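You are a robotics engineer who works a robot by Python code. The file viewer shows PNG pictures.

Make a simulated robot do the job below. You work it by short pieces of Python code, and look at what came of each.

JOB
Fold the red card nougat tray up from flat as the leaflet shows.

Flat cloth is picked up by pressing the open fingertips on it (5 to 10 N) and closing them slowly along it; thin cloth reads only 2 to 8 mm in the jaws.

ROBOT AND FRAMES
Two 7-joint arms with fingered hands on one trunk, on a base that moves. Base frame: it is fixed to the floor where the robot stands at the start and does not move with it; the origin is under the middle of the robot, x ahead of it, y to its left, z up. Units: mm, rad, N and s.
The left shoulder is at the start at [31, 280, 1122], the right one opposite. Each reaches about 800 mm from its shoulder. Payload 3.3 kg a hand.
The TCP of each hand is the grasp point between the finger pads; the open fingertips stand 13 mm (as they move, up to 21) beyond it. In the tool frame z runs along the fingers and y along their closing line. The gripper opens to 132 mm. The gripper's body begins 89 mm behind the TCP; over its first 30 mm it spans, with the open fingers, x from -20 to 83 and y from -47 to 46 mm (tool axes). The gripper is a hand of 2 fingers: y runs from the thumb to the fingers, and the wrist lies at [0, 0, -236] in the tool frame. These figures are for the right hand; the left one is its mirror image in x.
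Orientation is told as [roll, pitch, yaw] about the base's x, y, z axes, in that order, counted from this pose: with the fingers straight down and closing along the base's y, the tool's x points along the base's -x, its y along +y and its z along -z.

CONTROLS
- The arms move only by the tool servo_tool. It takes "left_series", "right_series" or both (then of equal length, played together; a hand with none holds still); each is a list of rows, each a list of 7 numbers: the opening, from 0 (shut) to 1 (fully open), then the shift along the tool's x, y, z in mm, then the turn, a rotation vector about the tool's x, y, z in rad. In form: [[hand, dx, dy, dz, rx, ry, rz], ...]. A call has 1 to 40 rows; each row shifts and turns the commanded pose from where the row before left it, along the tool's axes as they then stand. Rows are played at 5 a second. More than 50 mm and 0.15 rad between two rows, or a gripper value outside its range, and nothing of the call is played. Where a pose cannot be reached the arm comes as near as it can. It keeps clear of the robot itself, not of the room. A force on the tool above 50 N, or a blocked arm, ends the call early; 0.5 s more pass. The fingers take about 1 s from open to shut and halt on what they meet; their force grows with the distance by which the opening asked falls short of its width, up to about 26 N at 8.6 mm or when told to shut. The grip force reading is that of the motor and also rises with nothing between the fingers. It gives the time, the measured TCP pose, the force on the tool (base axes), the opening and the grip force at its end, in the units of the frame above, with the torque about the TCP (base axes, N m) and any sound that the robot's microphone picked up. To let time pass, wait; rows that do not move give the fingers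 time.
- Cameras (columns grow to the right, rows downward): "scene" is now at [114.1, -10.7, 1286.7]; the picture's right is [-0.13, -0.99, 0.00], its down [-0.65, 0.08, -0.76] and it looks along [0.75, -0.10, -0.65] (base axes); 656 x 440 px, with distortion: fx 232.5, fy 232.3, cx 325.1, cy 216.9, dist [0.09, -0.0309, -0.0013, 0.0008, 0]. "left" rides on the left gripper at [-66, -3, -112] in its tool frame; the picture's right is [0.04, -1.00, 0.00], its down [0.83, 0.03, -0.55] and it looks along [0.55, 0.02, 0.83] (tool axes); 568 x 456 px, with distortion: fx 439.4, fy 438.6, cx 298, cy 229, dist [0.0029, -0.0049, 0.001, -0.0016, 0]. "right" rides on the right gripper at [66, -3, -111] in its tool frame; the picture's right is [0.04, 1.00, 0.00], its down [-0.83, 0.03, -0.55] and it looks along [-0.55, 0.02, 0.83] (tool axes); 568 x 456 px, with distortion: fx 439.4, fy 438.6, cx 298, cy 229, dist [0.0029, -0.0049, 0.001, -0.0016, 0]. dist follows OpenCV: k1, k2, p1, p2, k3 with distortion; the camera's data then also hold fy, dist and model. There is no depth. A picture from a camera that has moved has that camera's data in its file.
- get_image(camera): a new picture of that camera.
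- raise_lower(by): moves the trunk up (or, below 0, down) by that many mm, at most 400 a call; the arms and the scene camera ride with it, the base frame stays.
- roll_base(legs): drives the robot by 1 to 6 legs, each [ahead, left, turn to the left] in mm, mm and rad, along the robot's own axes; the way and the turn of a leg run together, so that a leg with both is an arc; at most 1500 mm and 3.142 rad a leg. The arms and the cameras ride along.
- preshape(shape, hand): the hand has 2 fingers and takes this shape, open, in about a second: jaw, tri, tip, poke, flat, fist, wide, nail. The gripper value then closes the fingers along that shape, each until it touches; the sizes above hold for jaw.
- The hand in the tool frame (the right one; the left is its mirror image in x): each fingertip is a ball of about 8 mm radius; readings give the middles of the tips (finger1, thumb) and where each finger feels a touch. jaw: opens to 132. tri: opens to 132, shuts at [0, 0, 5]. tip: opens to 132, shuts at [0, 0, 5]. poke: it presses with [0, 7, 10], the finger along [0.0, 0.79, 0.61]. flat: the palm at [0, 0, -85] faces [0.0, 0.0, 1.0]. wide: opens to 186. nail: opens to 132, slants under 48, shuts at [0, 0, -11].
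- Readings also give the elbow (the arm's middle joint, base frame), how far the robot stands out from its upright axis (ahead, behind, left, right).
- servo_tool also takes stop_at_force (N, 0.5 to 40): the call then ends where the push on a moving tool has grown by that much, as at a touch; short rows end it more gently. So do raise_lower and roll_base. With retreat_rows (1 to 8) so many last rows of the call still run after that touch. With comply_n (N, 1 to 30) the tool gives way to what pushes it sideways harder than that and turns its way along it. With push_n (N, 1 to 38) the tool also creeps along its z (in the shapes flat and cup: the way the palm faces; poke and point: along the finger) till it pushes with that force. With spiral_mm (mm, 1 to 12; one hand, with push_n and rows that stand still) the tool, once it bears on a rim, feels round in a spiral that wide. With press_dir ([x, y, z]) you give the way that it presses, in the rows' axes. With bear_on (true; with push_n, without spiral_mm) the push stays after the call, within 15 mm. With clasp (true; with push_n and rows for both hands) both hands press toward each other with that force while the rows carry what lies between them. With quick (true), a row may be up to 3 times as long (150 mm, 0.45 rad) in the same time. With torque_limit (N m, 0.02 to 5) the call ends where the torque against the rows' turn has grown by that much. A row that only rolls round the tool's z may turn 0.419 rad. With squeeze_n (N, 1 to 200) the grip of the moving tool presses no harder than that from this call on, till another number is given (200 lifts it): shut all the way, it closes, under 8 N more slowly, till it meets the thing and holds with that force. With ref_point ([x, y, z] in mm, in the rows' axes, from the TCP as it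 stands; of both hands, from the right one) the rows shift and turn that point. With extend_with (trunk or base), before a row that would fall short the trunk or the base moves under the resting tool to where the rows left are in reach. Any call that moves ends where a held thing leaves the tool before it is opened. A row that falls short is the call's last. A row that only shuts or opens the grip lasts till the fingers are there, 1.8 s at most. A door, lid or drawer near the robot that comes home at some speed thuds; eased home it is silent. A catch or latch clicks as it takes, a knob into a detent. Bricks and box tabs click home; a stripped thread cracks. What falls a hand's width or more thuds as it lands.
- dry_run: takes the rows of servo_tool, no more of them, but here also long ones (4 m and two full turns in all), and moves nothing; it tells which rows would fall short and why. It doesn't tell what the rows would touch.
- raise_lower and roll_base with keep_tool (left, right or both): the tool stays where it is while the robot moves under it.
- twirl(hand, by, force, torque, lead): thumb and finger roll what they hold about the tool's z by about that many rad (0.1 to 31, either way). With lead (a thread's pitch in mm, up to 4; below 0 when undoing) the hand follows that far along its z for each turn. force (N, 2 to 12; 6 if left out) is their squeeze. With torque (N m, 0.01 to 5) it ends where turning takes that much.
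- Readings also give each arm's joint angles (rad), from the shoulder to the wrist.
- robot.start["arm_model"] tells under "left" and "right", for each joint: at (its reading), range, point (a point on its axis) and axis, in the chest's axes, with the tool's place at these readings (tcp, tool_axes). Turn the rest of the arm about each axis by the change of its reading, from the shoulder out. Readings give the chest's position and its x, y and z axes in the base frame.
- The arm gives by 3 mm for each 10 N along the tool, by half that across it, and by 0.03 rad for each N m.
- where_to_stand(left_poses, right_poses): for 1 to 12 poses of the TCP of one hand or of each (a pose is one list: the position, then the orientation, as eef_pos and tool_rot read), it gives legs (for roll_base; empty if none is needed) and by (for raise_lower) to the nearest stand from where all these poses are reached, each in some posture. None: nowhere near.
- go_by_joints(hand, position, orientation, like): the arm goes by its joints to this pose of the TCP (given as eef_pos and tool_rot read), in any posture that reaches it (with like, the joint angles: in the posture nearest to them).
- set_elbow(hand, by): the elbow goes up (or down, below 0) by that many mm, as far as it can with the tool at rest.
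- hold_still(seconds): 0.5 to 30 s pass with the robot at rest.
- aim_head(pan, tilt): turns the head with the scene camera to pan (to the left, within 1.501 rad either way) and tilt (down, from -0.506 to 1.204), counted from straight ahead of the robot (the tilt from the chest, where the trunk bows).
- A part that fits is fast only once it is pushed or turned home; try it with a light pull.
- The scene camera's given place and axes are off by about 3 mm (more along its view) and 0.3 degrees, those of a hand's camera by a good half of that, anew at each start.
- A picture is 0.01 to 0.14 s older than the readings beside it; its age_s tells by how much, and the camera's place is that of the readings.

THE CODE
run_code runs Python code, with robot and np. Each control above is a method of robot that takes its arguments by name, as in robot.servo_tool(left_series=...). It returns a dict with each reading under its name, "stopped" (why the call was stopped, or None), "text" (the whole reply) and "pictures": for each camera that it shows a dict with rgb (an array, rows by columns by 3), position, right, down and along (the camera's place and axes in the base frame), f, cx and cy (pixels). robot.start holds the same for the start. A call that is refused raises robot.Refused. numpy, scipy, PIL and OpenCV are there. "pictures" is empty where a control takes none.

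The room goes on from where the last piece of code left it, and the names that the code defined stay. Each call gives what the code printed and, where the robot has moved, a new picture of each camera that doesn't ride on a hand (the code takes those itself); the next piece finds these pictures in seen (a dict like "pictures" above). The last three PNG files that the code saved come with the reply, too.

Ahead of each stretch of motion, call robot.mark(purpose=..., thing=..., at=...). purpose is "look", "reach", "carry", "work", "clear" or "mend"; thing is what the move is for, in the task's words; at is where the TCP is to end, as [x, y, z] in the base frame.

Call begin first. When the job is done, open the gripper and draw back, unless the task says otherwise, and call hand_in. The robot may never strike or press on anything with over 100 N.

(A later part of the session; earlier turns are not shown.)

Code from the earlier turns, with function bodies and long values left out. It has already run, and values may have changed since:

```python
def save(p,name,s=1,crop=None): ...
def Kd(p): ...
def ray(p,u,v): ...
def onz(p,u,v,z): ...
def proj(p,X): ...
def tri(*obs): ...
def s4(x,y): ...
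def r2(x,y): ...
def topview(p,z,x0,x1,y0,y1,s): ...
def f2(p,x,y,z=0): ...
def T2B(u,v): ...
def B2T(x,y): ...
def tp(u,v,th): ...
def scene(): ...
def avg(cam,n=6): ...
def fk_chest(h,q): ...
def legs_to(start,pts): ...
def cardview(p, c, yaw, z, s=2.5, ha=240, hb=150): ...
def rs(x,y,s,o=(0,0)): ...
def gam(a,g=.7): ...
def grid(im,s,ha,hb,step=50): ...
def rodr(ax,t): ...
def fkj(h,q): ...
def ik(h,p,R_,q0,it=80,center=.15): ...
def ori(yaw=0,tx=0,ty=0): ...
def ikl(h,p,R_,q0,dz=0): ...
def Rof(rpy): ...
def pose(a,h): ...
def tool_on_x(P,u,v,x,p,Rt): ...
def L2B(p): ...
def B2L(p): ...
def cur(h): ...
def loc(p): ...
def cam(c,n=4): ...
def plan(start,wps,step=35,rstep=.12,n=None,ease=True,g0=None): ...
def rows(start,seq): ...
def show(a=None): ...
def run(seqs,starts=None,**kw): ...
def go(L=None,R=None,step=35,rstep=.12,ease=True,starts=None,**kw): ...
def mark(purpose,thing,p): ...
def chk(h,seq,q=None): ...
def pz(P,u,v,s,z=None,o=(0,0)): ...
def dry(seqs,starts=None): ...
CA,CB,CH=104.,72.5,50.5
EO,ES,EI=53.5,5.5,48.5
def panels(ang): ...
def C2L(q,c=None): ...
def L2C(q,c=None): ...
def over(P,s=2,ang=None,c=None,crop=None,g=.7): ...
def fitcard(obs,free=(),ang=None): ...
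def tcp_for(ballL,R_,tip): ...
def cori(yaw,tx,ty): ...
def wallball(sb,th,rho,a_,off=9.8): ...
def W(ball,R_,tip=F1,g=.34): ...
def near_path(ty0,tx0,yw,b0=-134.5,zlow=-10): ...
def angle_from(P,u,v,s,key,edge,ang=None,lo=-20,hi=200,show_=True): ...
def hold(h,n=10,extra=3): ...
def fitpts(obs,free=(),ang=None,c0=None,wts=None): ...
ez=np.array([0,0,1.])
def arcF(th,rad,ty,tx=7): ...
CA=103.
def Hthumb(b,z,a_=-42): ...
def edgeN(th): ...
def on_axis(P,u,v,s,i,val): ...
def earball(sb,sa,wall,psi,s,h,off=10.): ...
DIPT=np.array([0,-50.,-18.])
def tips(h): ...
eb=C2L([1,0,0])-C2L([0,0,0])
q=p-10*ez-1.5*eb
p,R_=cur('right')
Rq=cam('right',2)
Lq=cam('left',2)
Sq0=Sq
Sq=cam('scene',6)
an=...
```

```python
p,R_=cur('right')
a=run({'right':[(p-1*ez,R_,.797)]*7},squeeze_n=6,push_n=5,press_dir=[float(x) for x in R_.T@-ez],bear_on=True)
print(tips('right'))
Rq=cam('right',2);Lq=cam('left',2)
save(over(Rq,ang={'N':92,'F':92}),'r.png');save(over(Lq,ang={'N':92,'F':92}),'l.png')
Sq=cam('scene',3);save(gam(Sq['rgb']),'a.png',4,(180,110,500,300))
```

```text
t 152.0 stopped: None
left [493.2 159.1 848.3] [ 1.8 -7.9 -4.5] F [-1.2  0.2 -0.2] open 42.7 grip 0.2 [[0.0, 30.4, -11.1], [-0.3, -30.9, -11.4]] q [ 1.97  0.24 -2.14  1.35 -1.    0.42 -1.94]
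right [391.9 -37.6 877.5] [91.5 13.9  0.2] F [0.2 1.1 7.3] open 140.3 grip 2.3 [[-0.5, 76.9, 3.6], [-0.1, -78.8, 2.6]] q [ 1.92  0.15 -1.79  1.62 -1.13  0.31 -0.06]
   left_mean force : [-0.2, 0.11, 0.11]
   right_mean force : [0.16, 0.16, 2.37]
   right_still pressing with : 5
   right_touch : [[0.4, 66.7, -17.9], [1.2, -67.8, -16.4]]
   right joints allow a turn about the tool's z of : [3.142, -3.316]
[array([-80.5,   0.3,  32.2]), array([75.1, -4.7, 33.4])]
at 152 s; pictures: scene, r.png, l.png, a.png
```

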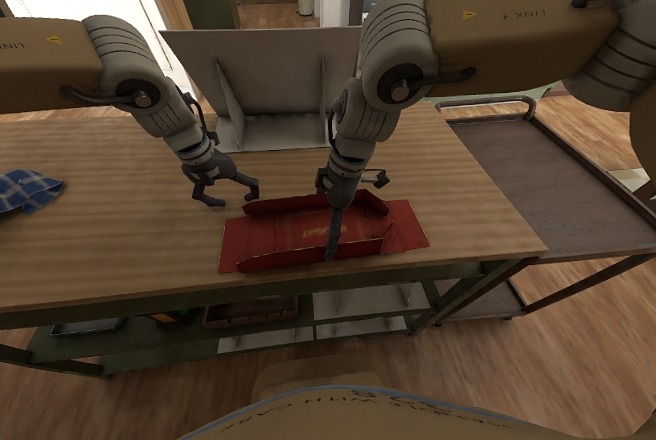

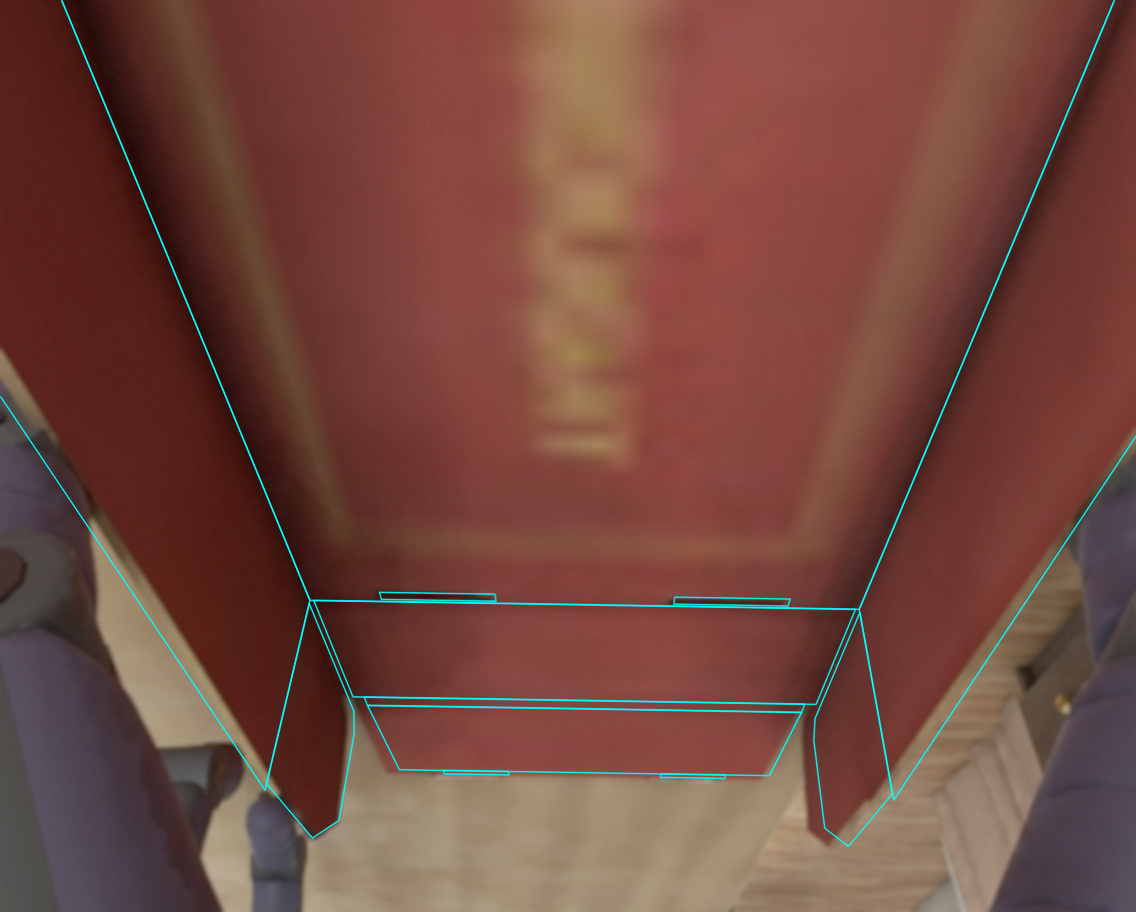

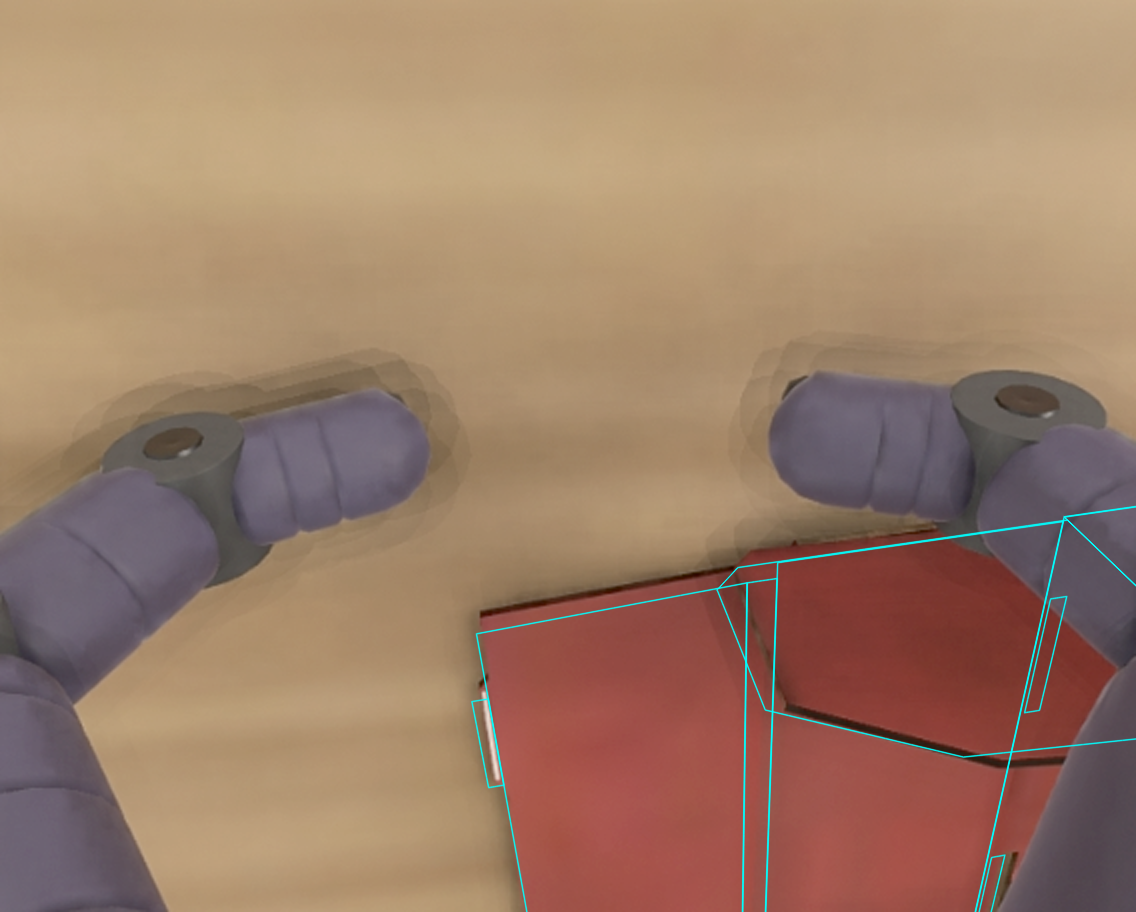

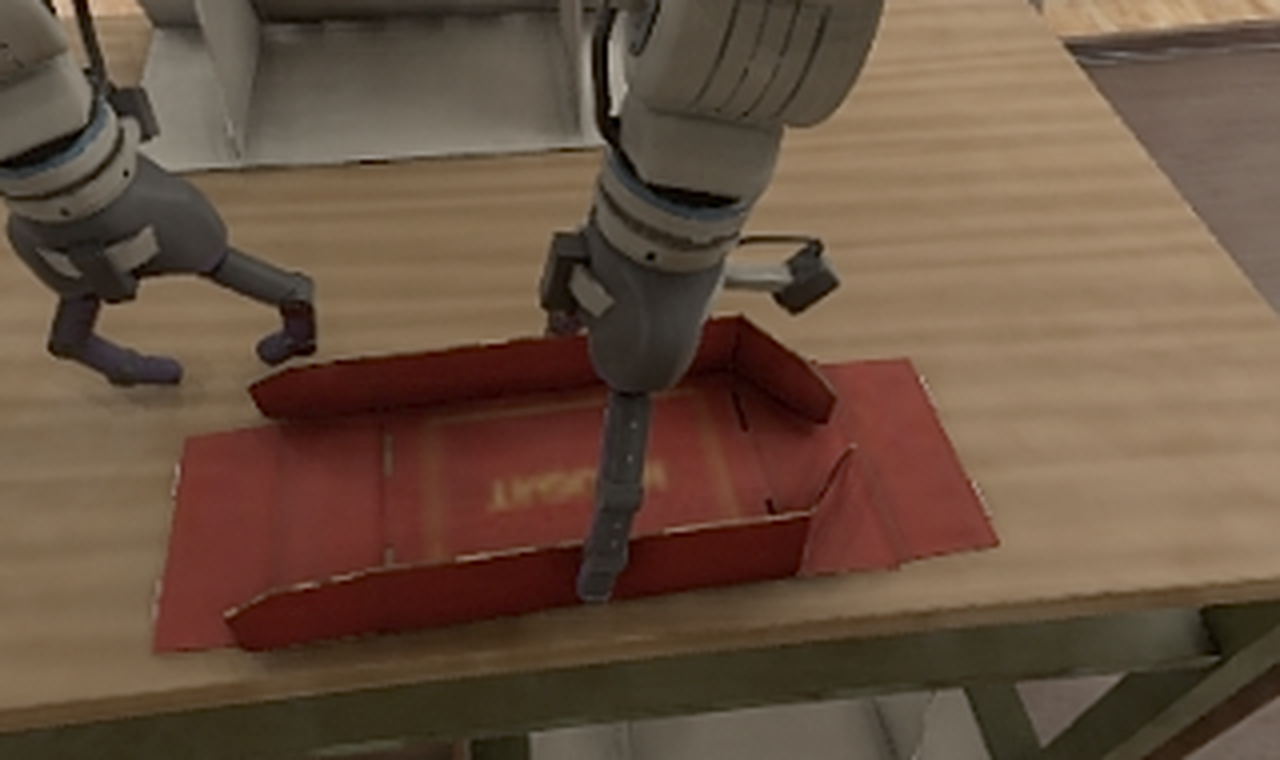

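```python
p,R_=cur('right')
a=run({'right':[(p,R_,.83)]*4})
print(tips('right'));print(a['text'][-300:])
Rq=cam('right',2);save(over(Rq,ang={'N':92,'F':92}),'r.png')
```

```text
t 154.0 stopped: None
left [493.3 159.1 848.3] [ 1.8 -7.9 -4.5] F [ 0.2 -0.2 -0.8] open 42.7 grip 0.0 [[0.0, 30.4, -11.1], [-0.3, -30.9, -11.4]] q [ 1.97  0.24 -2.14  1.35 -1.    0.42 -1.94]
right [392.8 -37.1 875.4] [91.4 13.8  0.3] F [-0.8 -0.1  0.9] open 152.8 grip 0.0 [[0.0, 86.5, -1.7], [0.3, -86.1, -2.0]] q [ 1.92  0.15 -1.79  1.62 -1.13  0.31 -0.06]
   left_mean force : [0.06, -0.09, -0.13]
   right_mean force : [0.44, -0.11, 1.89]
   right_touch : [[0.6, 73.7, -17.6], [1.0, -74.3, -19.5]]
   right joints allow a turn about the tool's z of : [3.142, -3.316]
[array([-89.3,  -0.6,  35.3]), array([83.2, -6.1, 35.5])]
.316]
trunk travel left (down, up): [-403.0, 358.0]
robot x, y, heading: [261.7, 278.1, -0.377]
stands out: [577.0, 306.0, 401.0, 355.0]
chest position: [275.4, 272.6, 1121.8]
chest axes: [[0.927, -0.371, -0.0553], [0.3716, 0.9284, -0.0003], [0.0515, -0.0202, 0.9985]]
head pan, tilt: [-0.101, 0.901]
at 154 s; pictures: scene, r.png
```

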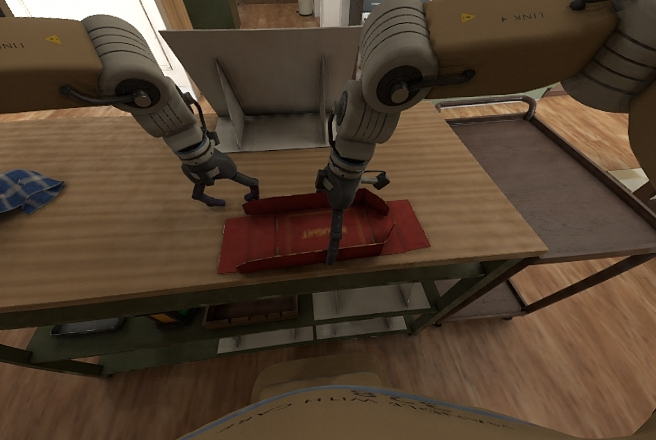

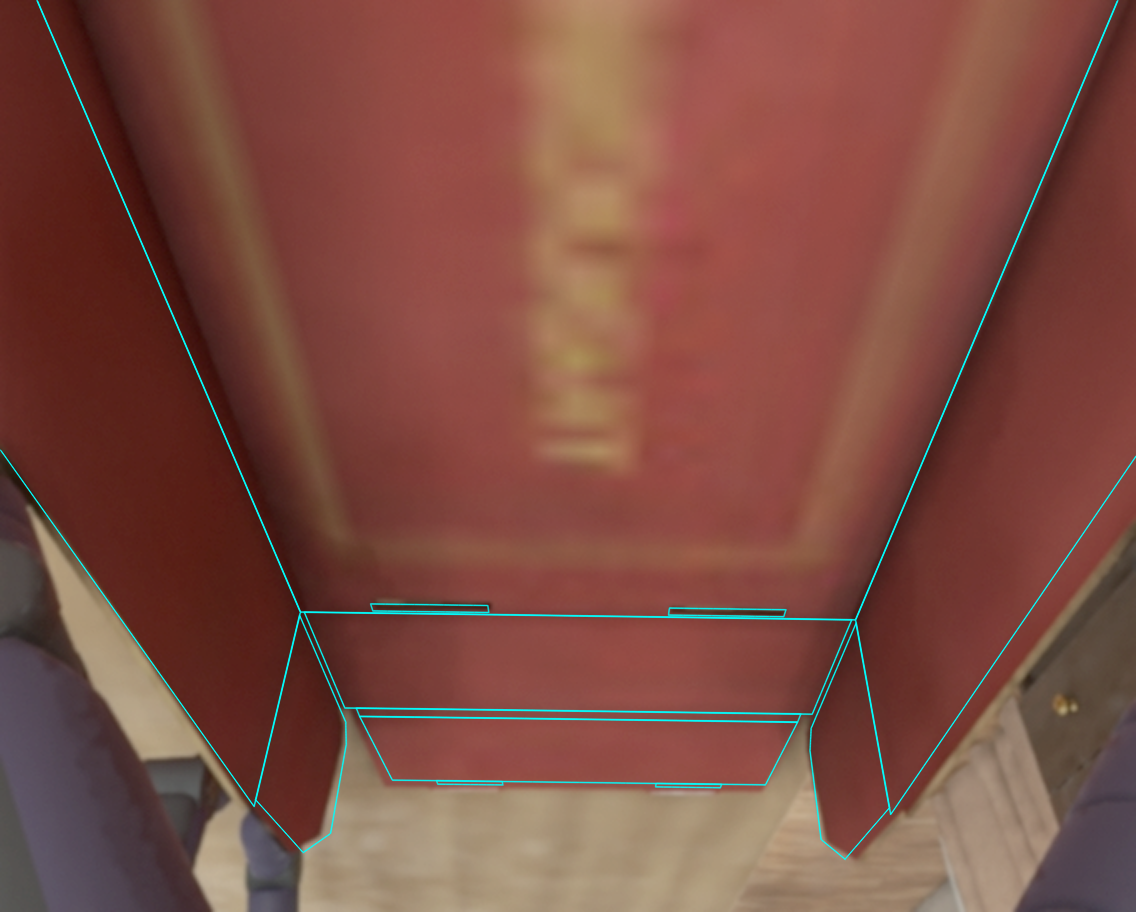

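```python
a=hold('right',5,5)
CE=105.
def panels(ang):
    g=lambda k:np.radians(ang.get(k,0));out={}
    out['base']=np.array([[-CB,-CE,0],[-CB,CE,0],[CB,CE,0],[CB,-CE,0]],float)
    for w,sb in(('N',-1),('F',1)):
        t=g(w);up=np.array([sb*np.cos(t),0,np.sin(t)]);nin=np.array([-sb*np.sin(t),0,np.cos(t)]);o=np.array([sb*CB,0,0]);ea=np.array([0,1.,0])
        out[w]=np.array([o-CA*ea,o+CA*ea,o+CA*ea+CH*up,o-CA*ea+CH*up])
        for e,sa in(('L',1),('R',-1)):
            f=g(w+e);d=sa*ea*np.cos(f)+nin*np.sin(f)
            out[w+e]=np.array([o+sa*CA*ea+s*d+h*up for s,h in[(0,1),(61,1),(66,6),(66,33),(43,46),(0,49)]])
    for e,sa in(('L',1),('R',-1)):
        o=np.array([0,sa*CE,0.]);eb=np.array([1.,0,0]);t=0
        for k,l,w0,w1 in(('O',EO,CB-1,CB-1),('S',ES,68,68),('I',EI,68,65.5)):
            t+=g(k+e);d=np.array([0,sa*np.cos(t),np.sin(t)])
            out[k+e]=np.array([o-w0*eb,o+w0*eb,o+l*d+w1*eb,o+l*d-w1*eb]);o=o+l*d
        for sb in(-1,1):
            out['T'+e+str(sb)]=np.array([o+sb*27*eb,o+sb*50*eb,o+sb*50*eb+2*d,o+sb*27*eb+2*d])
            out['slot'+e+str(sb)]=np.array([[sb*23.4,sa*98.9,0],[sb*53.5,sa*98.9,0],[sb*53.5,sa*102.3,0],[sb*23.4,sa*102.3,0]])
    return out
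Rq=cam('right',3);Lq=cam('left',3);save(gam(Rq['rgb']),'r.png',2);save(gam(Lq['rgb'],.6),'l.png',4,(220,240,568,456))
```

```text
t 155.5 stopped: None
left [493.3 159.1 848.2] [ 1.8 -7.9 -4.4] F [-0.  -0.5  0. ] open 42.7 grip 0.0 [[0.0, 30.4, -11.1], [-0.3, -30.9, -11.4]] q [ 1.97  0.24 -2.14  1.35 -1.    0.42 -1.94]
right [393.8 -38.1 872.5] [91.5 13.9  0.2] F [1.7 0.4 4.2] open 150.5 grip 1.2 [[0.3, 83.0, -0.4], [-1.0, -83.1, -0.1]] q [ 1.92  0.15 -1.8   1.62 -1.13  0.3  -0.07]
   left_mean force : [-0.36, 0.13, 0.27]
   right_mean force : [-0.16, -0.31, 2.71]
   right_still pressing with : 5
   right_touch : [[0.1, 69.9, -21.0], [0.1, -70.2, -21.7]]
   right joints allow a turn about the tool's z of : [3.142, -3.316]
at 156 s; pictures: scene, r.png, l.png
```

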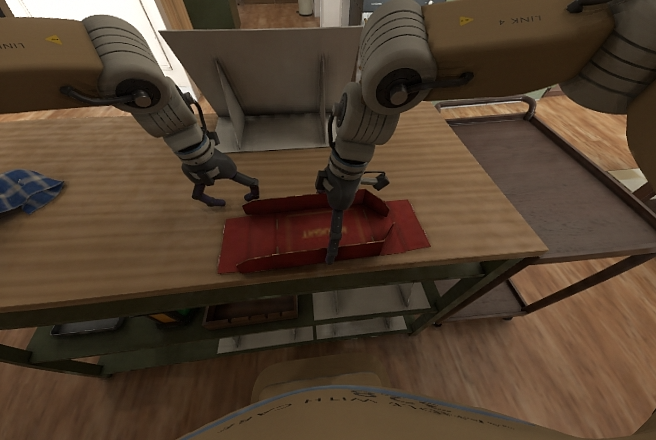

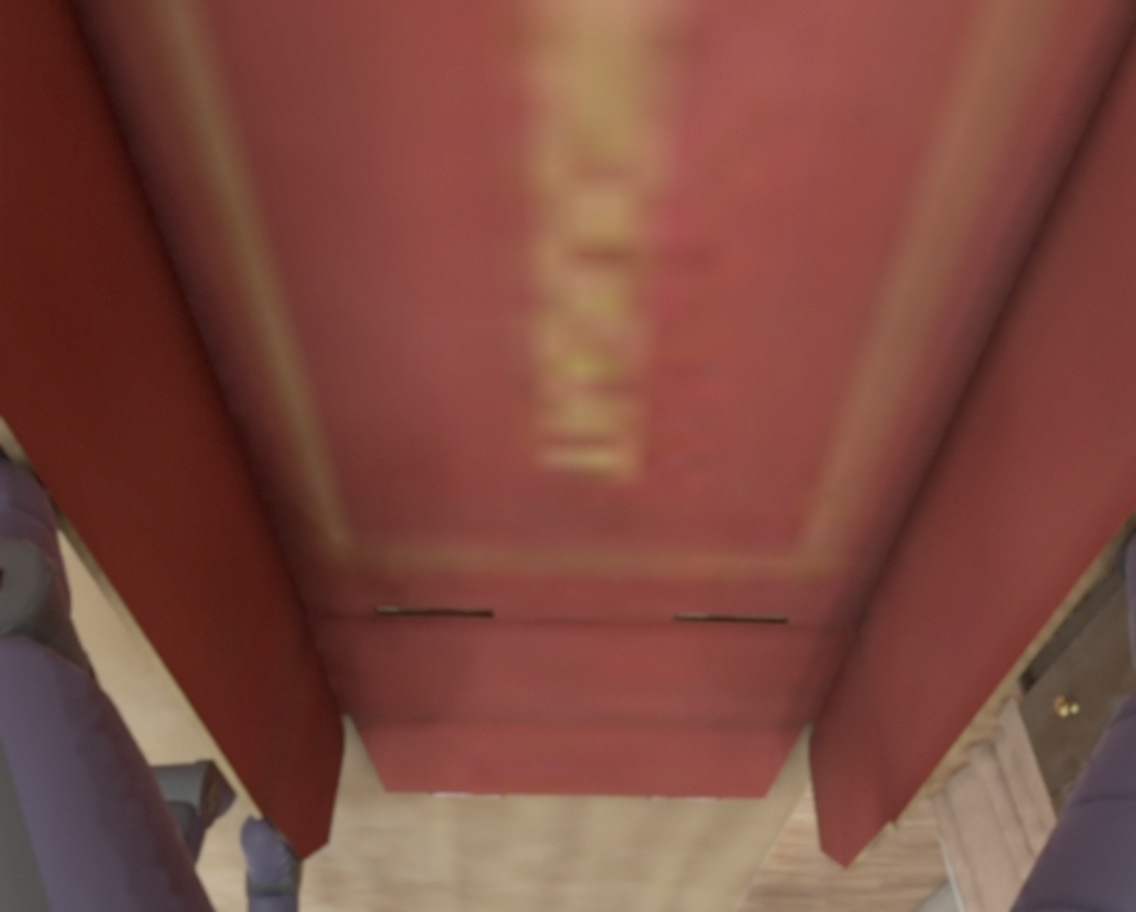

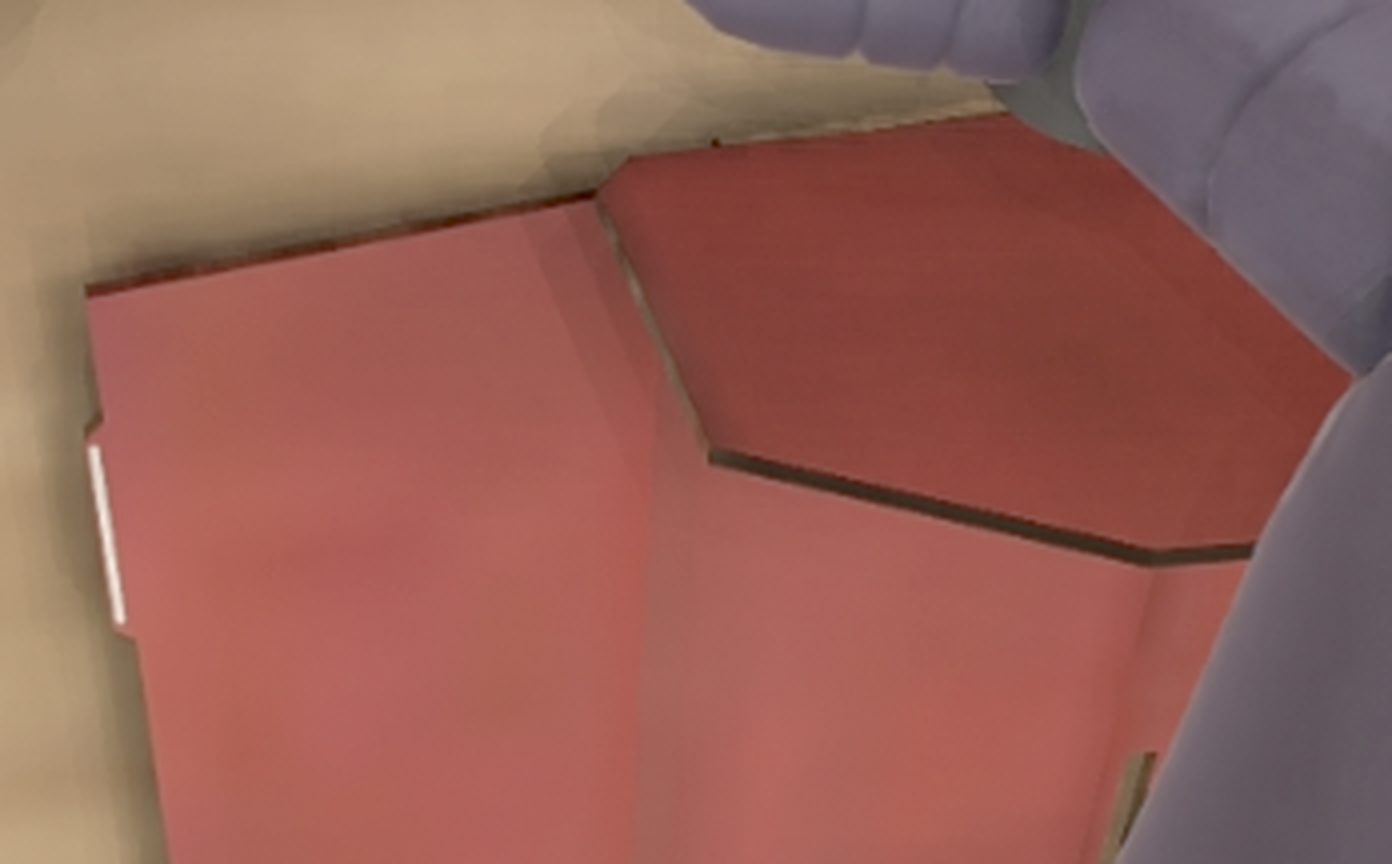

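```python
def Lc(x,y): return ((220+(x+.5)/4-.5+.5)*2-.5,(240+(y+.5)/4-.5+.5)*2-.5,2)
CARD,an=fitpts([(Rq,376,610,2,(53.5,100.6,0)),(Rq,494,614,2,(23.4,100.6,0)),(Rq,674,617,2,(-23.4,100.6,0)),(Rq,789,622,2,(-53.5,100.6,0)),(Rq,262,817,2,('F',2)),(Rq,893,823,2,('N',2)),
 (Rq,386,791,2,('IL',2)),(Rq,765,797,2,('IL',3)),(Lq,*Lc(88,298),('IL',2)),(Lq,*Lc(1143,755),(-23.4,100.6,0)),(Lq,*Lc(711,463),('FL',3)),(Lq,*Lc(1157,567),('FL',4))],['N','F','FL'],{'N':95,'F':95})
ANG=dict(an,FR=52,NR=52)
eb=C2L([1,0,0])-C2L([0,0,0]);ea=C2L([0,1,0])-C2L([0,0,0])
Rl=cori(0,-8,-4)
def K(pt,R_=None,g=.34): R_=Rl if R_ is None else R_;return (tcp_for(pt,R_,DIPT),R_,g)
wp=[K(earball(1,1,92,ps,42,29,11.5)) for ps in(0,20,42,65,82,96)]
s2=plan(cur('left'),wp,step=9,g0=.34);r=dry({'left':s2})
mark("work","fold the far left ear in",s2[-1][0])
if 'every row is in reach' in r['text']: a=run({'left':s2+[s2[-1]]*2},stop_at_force=8)
Rq=cam('right',2);Lq=cam('left',2);an=dict(ANG,FL=95);save(over(Rq,ang=an),'r.png');save(over(Lq,ang=an),'l.png')
```

```text
fit [392.1 -36.9   1.7  93.4  93.4  -0.2] res mm [-0.3 -1.  -0.2 -1.2  0.4 -0.7  0.7 -1.1 -0.3 -2.6  0.  -0.5  0.7 -3.2 -1.2 -2.2  0.6 -0.3 -1.9  0.4 -0.2 -0.5 -4.  -0.6]
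DRY every row is in reach
left fingertips at the last pose, as now bent (base frame): [[704.0, 264.0, 852.0], [683.0, 207.0, 861.0]]
t 159.7 stopped: stopped in row 13 (left hand): the force on the tool changed by as much as was asked; the commanded pose now lies on the row's line, as far along as the tool got
left [423.9 137.2 846.3] [ 2.1 -7.9 -4. ] F [ 0.1  1.2 -1.3] open 46.9 grip 0.2 [[0.0, 30.4, -11.1], [-0.4, -31.9, -10.9]] q [ 1.99  0.33 -2.04  1.72 -1.03  0.25 -1.7 ]
right [391.9 -38.6 870.1] [91.7 13.9  0.2] F [-0.5 -2.   5.9] open 155.8 grip 5.4 [[0.3, 84.4, -2.0], [-0.4, -82.7, -1.1]] q [ 1.91  0.15 -1.8   1.62 -1.12  0.29 -0.07]
   right_still pressing with : 5
   right_touch : [[1.0, 70.5, -26.7], [1.0, -69.1, -26.1]]
   left joints allow a turn about the tool's z of : [1.396, -4.712]
   stopped in row 13 (left hand) : the force on the tool changed by as much as was asked; the commanded pose now lies on the row's line, as far along as the tool got
at 160 s; pictures: scene, r.png, l.png
```

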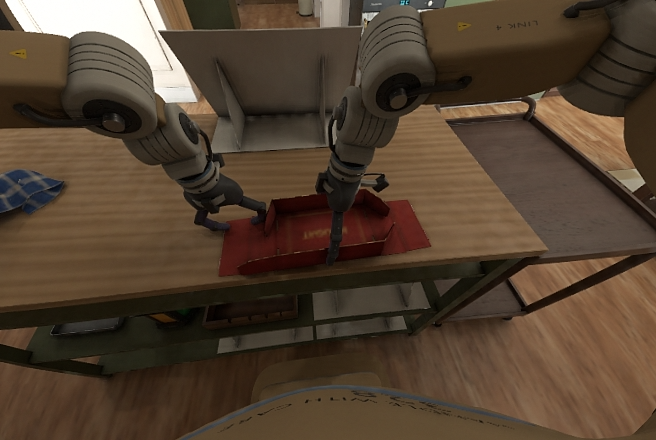

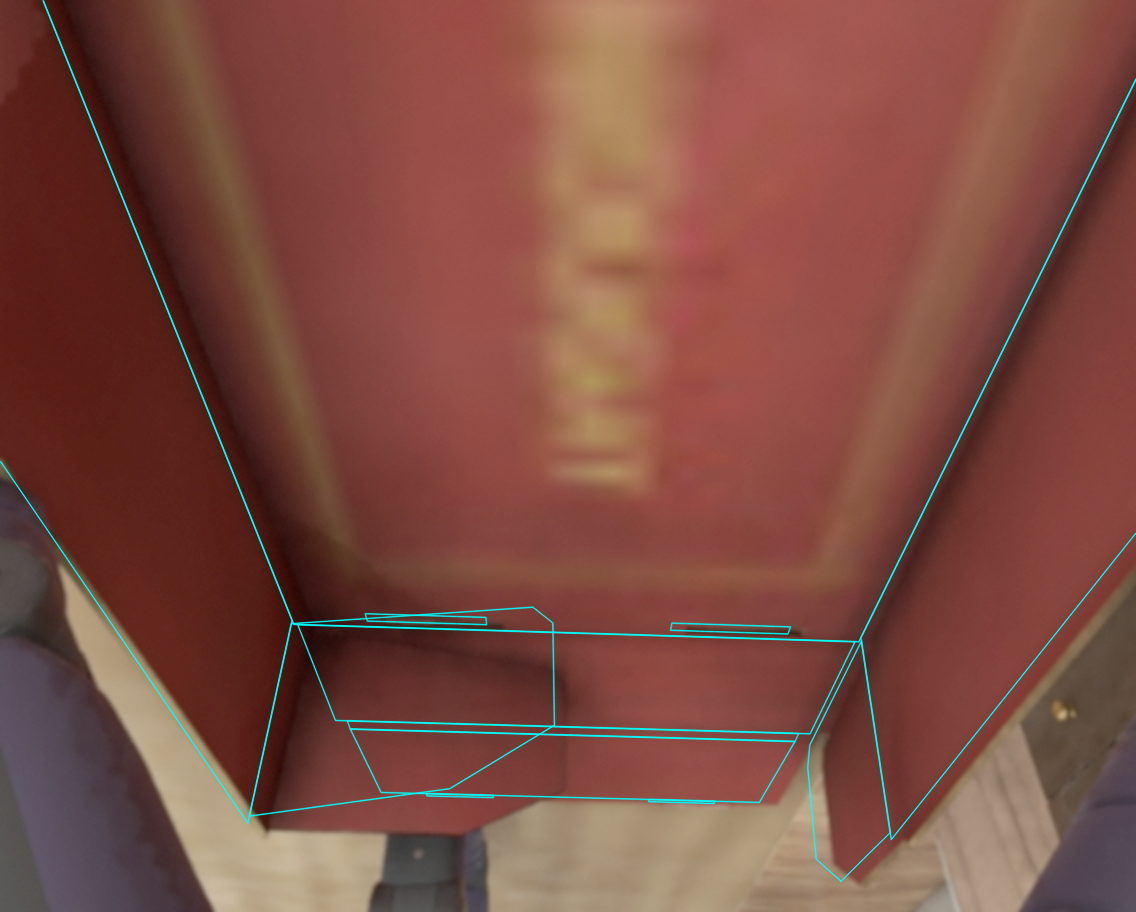

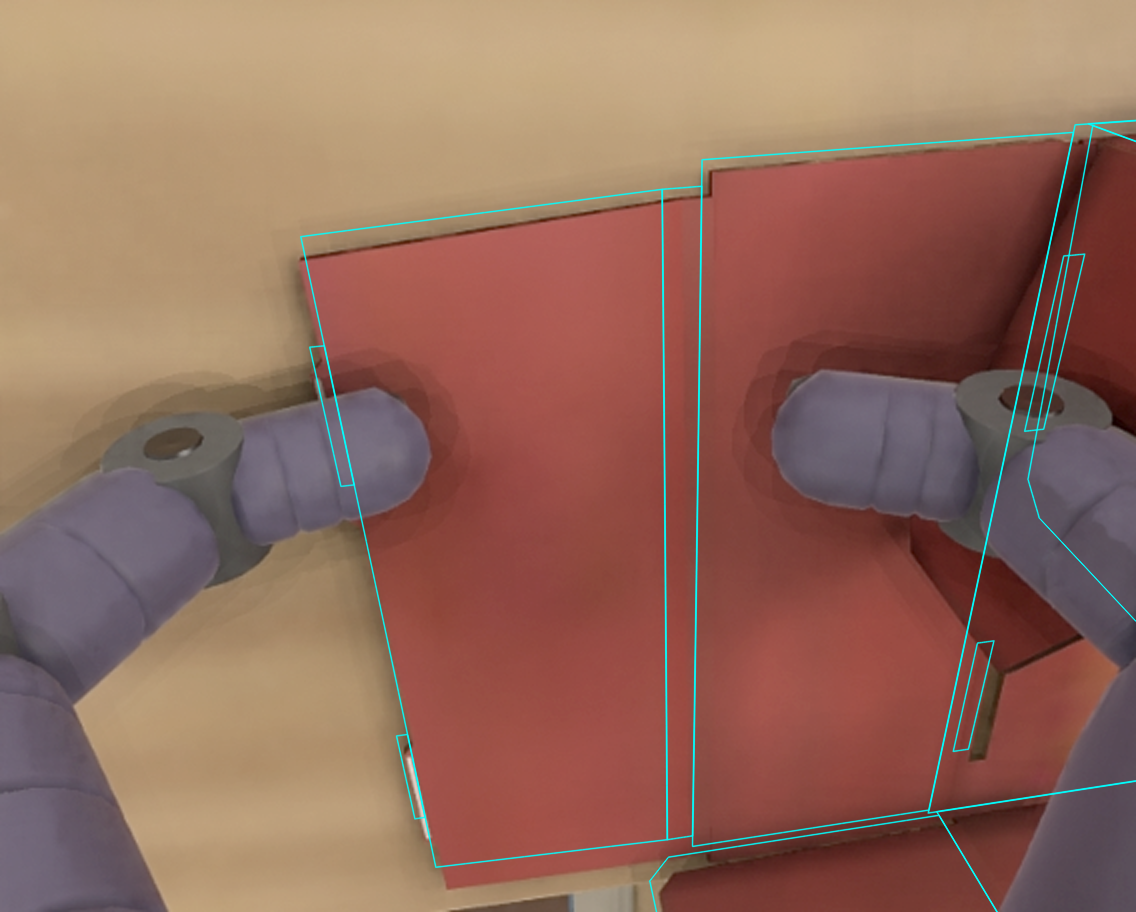

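```python
p,R_=cur('right')
mark("mend","hold the long walls upright",p+6*ez)
a=run({'right':[(p+3*ez,R_,.86),(p+6*ez,R_,.86),(p+6*ez,R_,.83),(p+6*ez,R_,.83),(p+6*ez,R_,.83)]})
print(tips('right'))
Rq=cam('right',2);Lq=cam('left',2);an=dict(ANG,FL=73,N=90,F=90);save(over(Rq,ang=an),'r.png');save(over(Lq,ang=an),'l.png')
```

```text
t 161.4 stopped: None
left [424.3 137.5 846.3] [ 2.1 -7.8 -4. ] F [ 0.  -0.9  0.5] open 42.6 grip 0.0 [[0.0, 30.4, -11.1], [-0.1, -31.5, -10.4]] q [ 2.    0.33 -2.04  1.72 -1.03  0.25 -1.7 ]
right [393.1 -38.  872.6] [91.7 13.9  0.2] F [-0.7 -0.6  2.5] open 151.9 grip 1.8 [[0.3, 84.4, -1.0], [-0.4, -81.4, -0.8]] q [ 1.92  0.15 -1.79  1.62 -1.13  0.3  -0.07]
   left_mean force : [0.26, 0.2, -0.09]
   right_mean force : [-0.37, -0.32, 1.83]
   right_touch : [[0.7, 72.3, -21.8], [0.7, -69.2, -19.6]]
   right joints allow a turn about the tool's z of : [3.142, -3.316]
[array([-83.5,  -1.5,  31.5]), array([82.3, -1. , 31.9])]
at 161 s; pictures: scene, r.png, l.png
```

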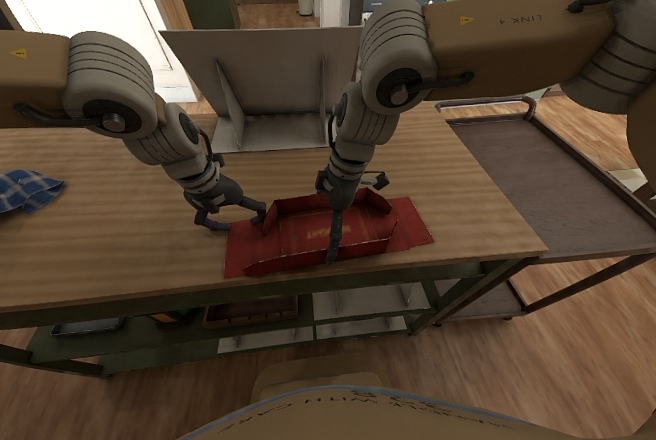

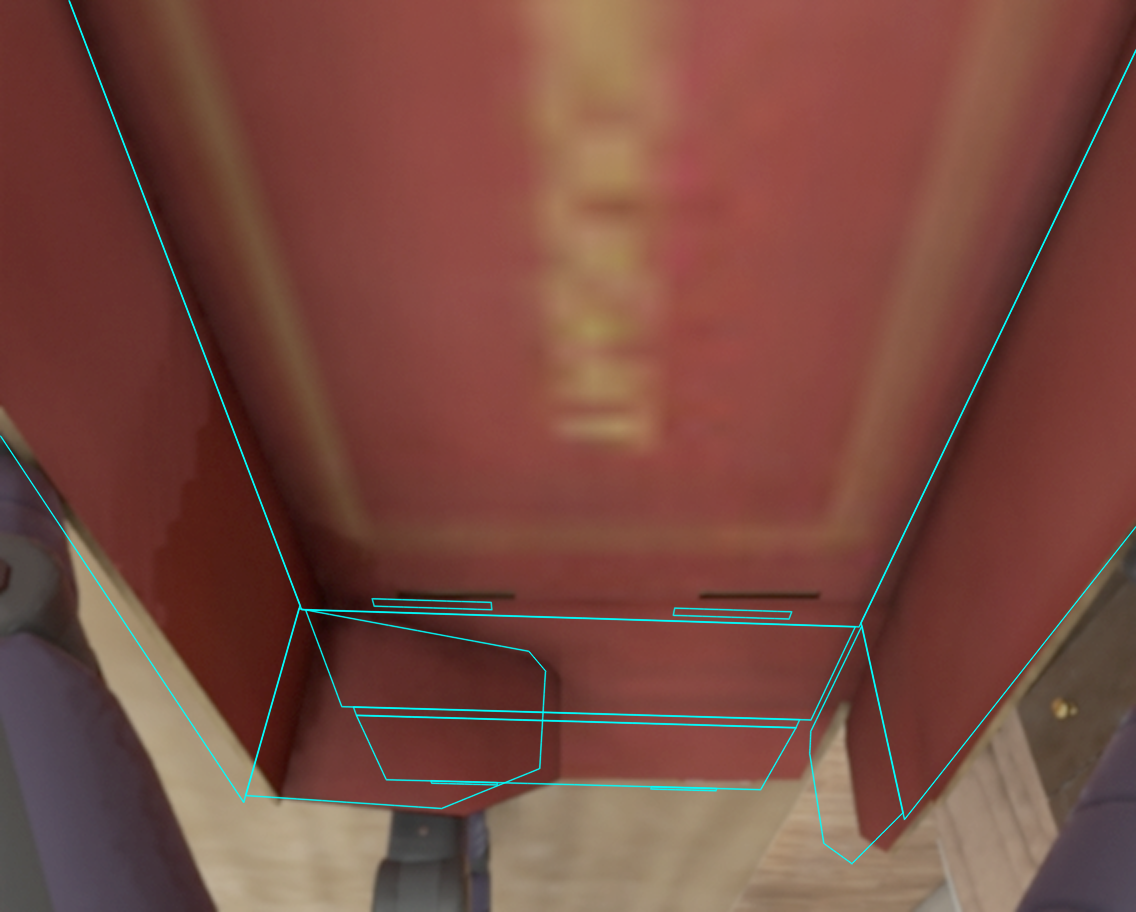

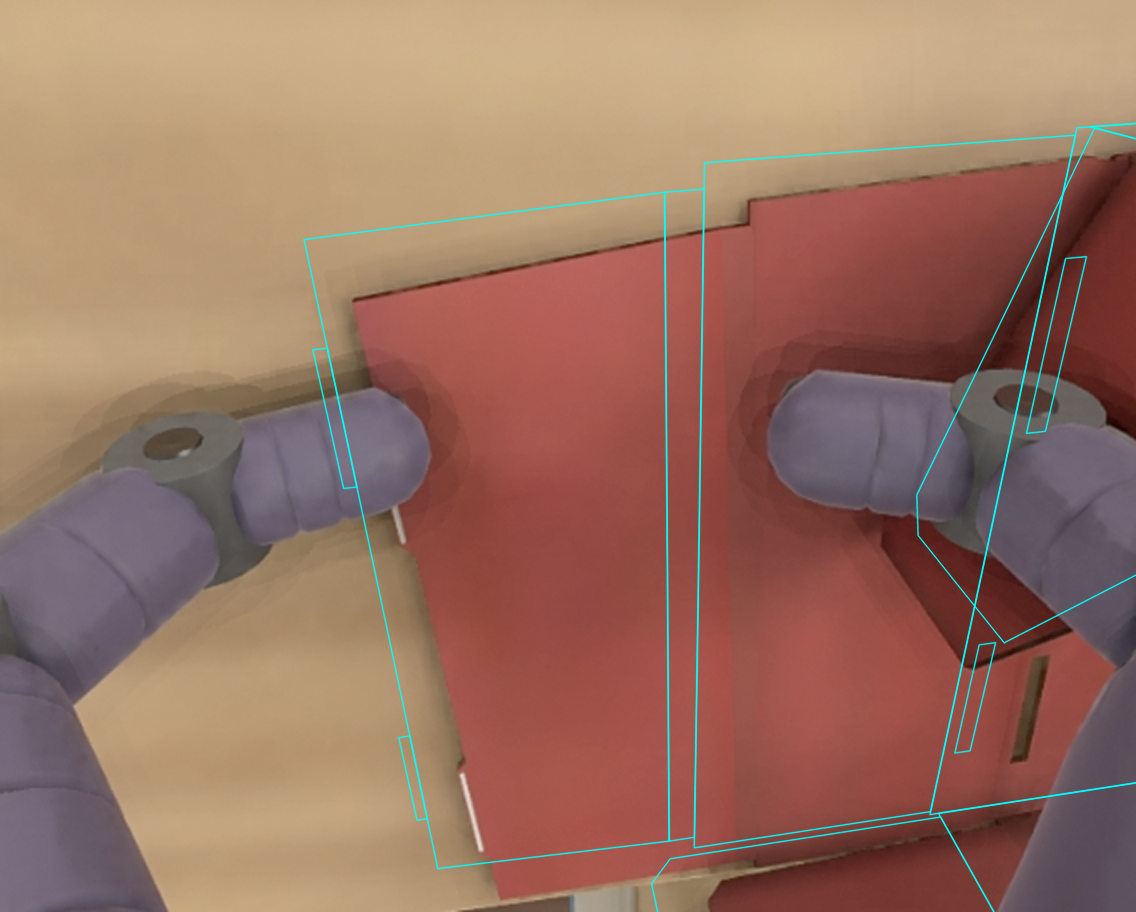

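```python
CARD,an=fitpts([(Rq,397,596,2,(53.5,100.6,0)),(Rq,515,596,2,(23.4,100.6,0)),(Rq,700,596,2,(-23.4,100.6,0)),(Rq,821,596,2,(-53.5,100.6,0)),(Rq,279,803,2,('F',2)),(Rq,935,801,2,('N',2)),
 (Lq,353,300,2,('IL',2)),(Lq,498,899,2,('IL',3)),(Lq,1039,657,2,(-23.4,100.6,0)),(Lq,1019,762,2,(-53.5,100.6,0)),(Lq,749,201,2,('OL',2)),(Lq,966,667,2,('FL',3))],['N','F','FL'],{'N':93,'F':93,'FL':60})
p,R_=cur('right');Rg=cori(90,14,0)
q=C2L([0,6,0]);q[2]=880.;q=q-(Rg[:,2]*0)
print(p,q)
mark("mend","hold the long walls upright",q)
a=run({'right':[(p+2*ez,R_,.9),((p+q)/2+2*ez,Rg,.92),(q,Rg,.92),(q,Rg,.92),(q,Rg,.825)]+[(q,Rg,.825)]*4},squeeze_n=4)
print(tips('right'))
Rq=cam('right',2);Lq=cam('left',2);an=dict(an,N=89,F=89);save(over(Rq,ang=an),'r.png');save(over(Lq,ang=an),'l.png')
```

```text
fit [391.7 -45.3   4.4  92.7  93.   62.9] res mm [-1.4 -1.7 -0.8 -1.5 -0.2 -1.3 -0.1 -1.2 -0.6 -2.4  0.  -0.7  1.2  2.   0.4 -1.8 -2.5  0.2 -3.1 -0.  -1.4  2.9  0.5 -2.3]
[393.06763482 -37.96191784 872.6       ] [391.23117297 -39.31617511 880.        ]
t 163.9 stopped: None
left [424.3 137.6 846.3] [ 2.1 -7.8 -4. ] F [-0.3  0.3  0.8] open 42.6 grip 0.1 [[0.0, 30.4, -11.1], [-0.1, -31.5, -10.4]] q [ 2.    0.33 -2.03  1.72 -1.03  0.25 -1.7 ]
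right [390.3 -39.5 879.6] [94.3 13.9  1.5] F [ 0.4 -0.1  0.6] open 155.4 grip 3.7 [[-0.2, 83.5, -1.9], [-0.4, -82.1, 0.2]] q [ 1.93  0.16 -1.79  1.61 -1.13  0.34 -0.12]
   left_mean force : [0.18, 0.1, 0.05]
   right_mean force : [-0.03, 0.24, 0.7]
   right_touch : [[0.1, 74.8, -12.1], [0.8, -72.0, -12.5]]
   right joints allow a turn about the tool's z of : [3.142, -3.316]
[array([-84.4,   6. ,  40.3]), array([81.2,  6. , 37.1])]
at 164 s; pictures: scene, r.png, l.png
```

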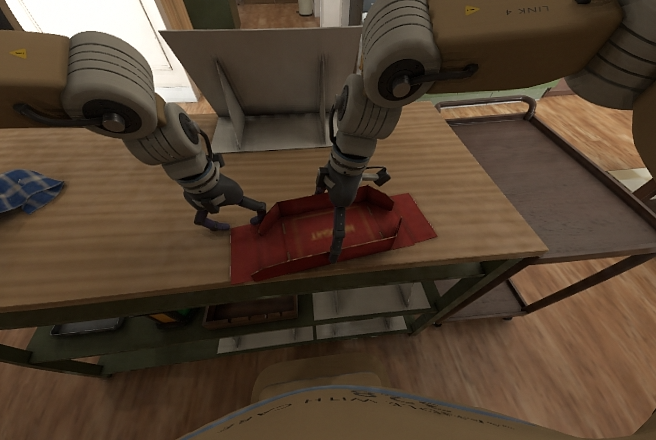

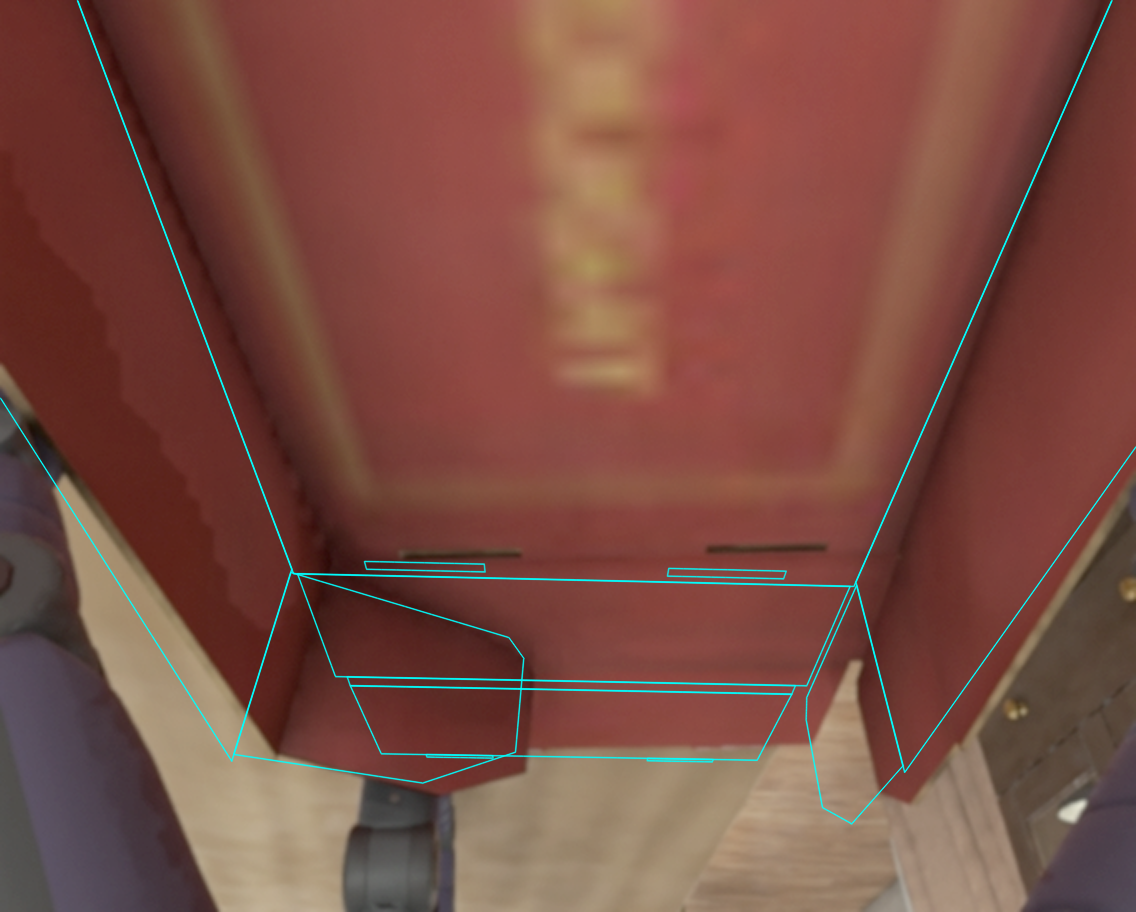

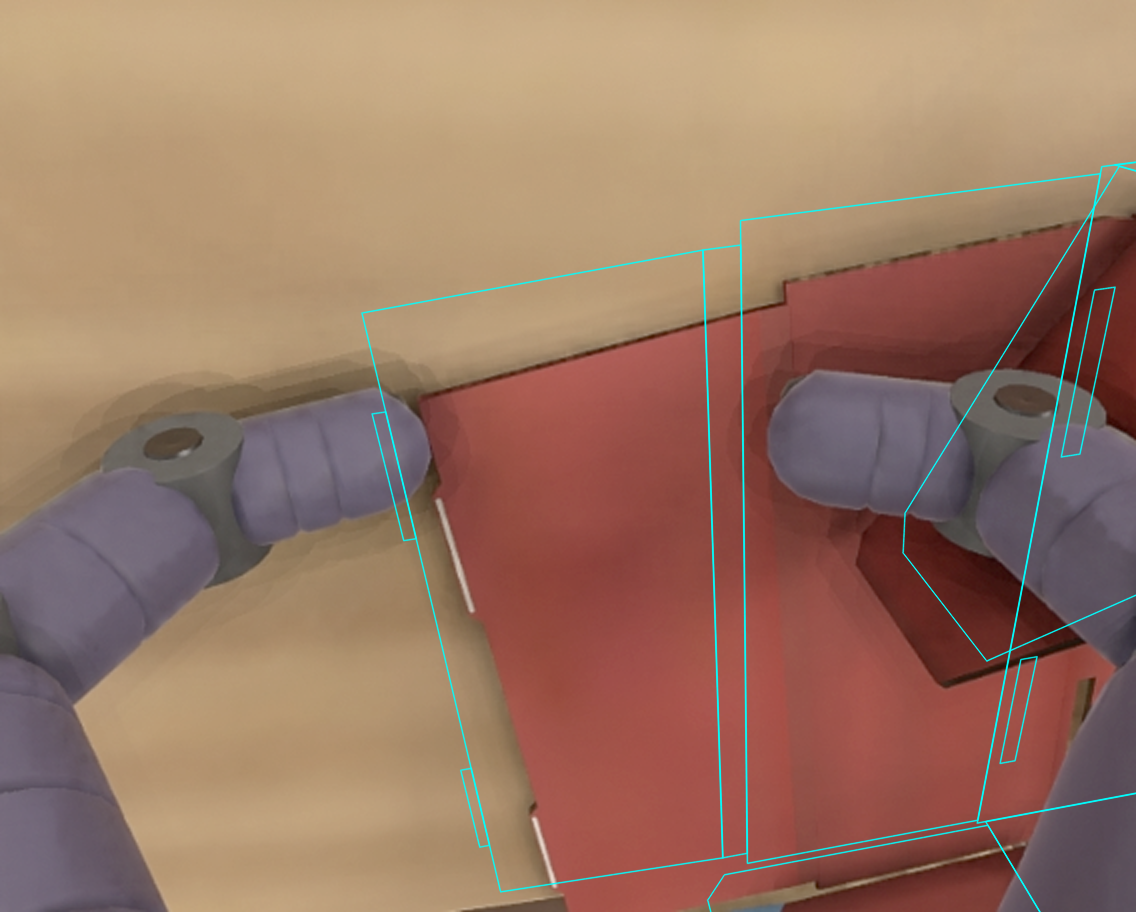

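```python
CARD,an=fitpts([(Rq,399,555,2,(53.5,100.6,0)),(Rq,521,553,2,(23.4,100.6,0)),(Rq,707,549,2,(-23.4,100.6,0)),(Rq,827,547,2,(-53.5,100.6,0)),(Rq,277,755,2,('F',2)),(Rq,958,744,2,('N',2)),
 (Lq,420,400,2,('IL',2)),(Lq,1086,679,2,(-23.4,100.6,0)),(Lq,785,284,2,('OL',2)),(Lq,816,887,2,('OL',3)),(Lq,944,686,2,('FL',3))],['N','F','FL'],{'N':91,'F':91,'FL':50})
ANG=dict(an,FR=52,NR=52)
p,R_=cur('left');print('knuckle',L2C(p+R_@DIPT))
Rl=cori(-3,-8,-4)
wp=[K(earball(1,1,91,ps,42,29,10.5)) for ps in(55,70,84,97)]
s2=plan(cur('left'),wp,step=7,rstep=.04,g0=.34);r=dry({'left':s2})
mark("work","fold the far left ear in",s2[-1][0])
if 'every row is in reach' in r['text']: a=run({'left':s2+[s2[-1]]*3},stop_at_force=5)
Rq=cam('right',2);Lq=cam('left',2);an=dict(ANG,FL=95);save(over(Rq,ang=an),'r.png');save(over(Lq,ang=an),'l.png')
```

```text
fit [390.6 -55.3   8.2  90.7  91.5  49.5] res mm [-0.9 -1.3 -1.1 -1.2 -0.2 -1.   0.4 -0.9 -0.1 -1.1  0.  -0.2  1.1  1.2 -2.4 -0.  -1.1  2.2 -1.5 -0.8  0.7 -1.6]
knuckle [ 54.19354204 139.50911644  29.20175776]
DRY every row is in reach
left fingertips at the last pose, as now bent (base frame): [[682.0, 257.0, 852.0], [664.0, 199.0, 861.0]]
t 165.9 stopped: stopped in row 7 (right hand): the held thing left the tool; the commanded pose is now the measured one
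left [407.3 127.8 845.4] [ 5.1 -7.9 -5.1] F [ 0.2  1.3 -0.8] open 42.6 grip 0.1 [[0.0, 30.4, -11.1], [-0.1, -31.5, -10.4]] q [ 1.99  0.32 -2.    1.82 -1.04  0.18 -1.55]
right [390.3 -39.3 879.3] [94.3 13.9  1.5] F [-0.6 -0.4 -0.4] open 153.1 grip 0.1 [[-0.3, 84.8, -1.7], [-0.1, -84.9, -1.9]] q [ 1.93  0.16 -1.79  1.61 -1.13  0.34 -0.12]
   left_touch : [None, [2.7, -65.9, -35.0]]
   right_touch : [[0.4, 75.7, -12.4], None]
   left joints allow a turn about the tool's z of : [1.571, -4.538]
   stopped in row 7 (right hand) : the held thing left the tool; the commanded pose is now the measured one
at 166 s; pictures: scene, r.png, l.png
```

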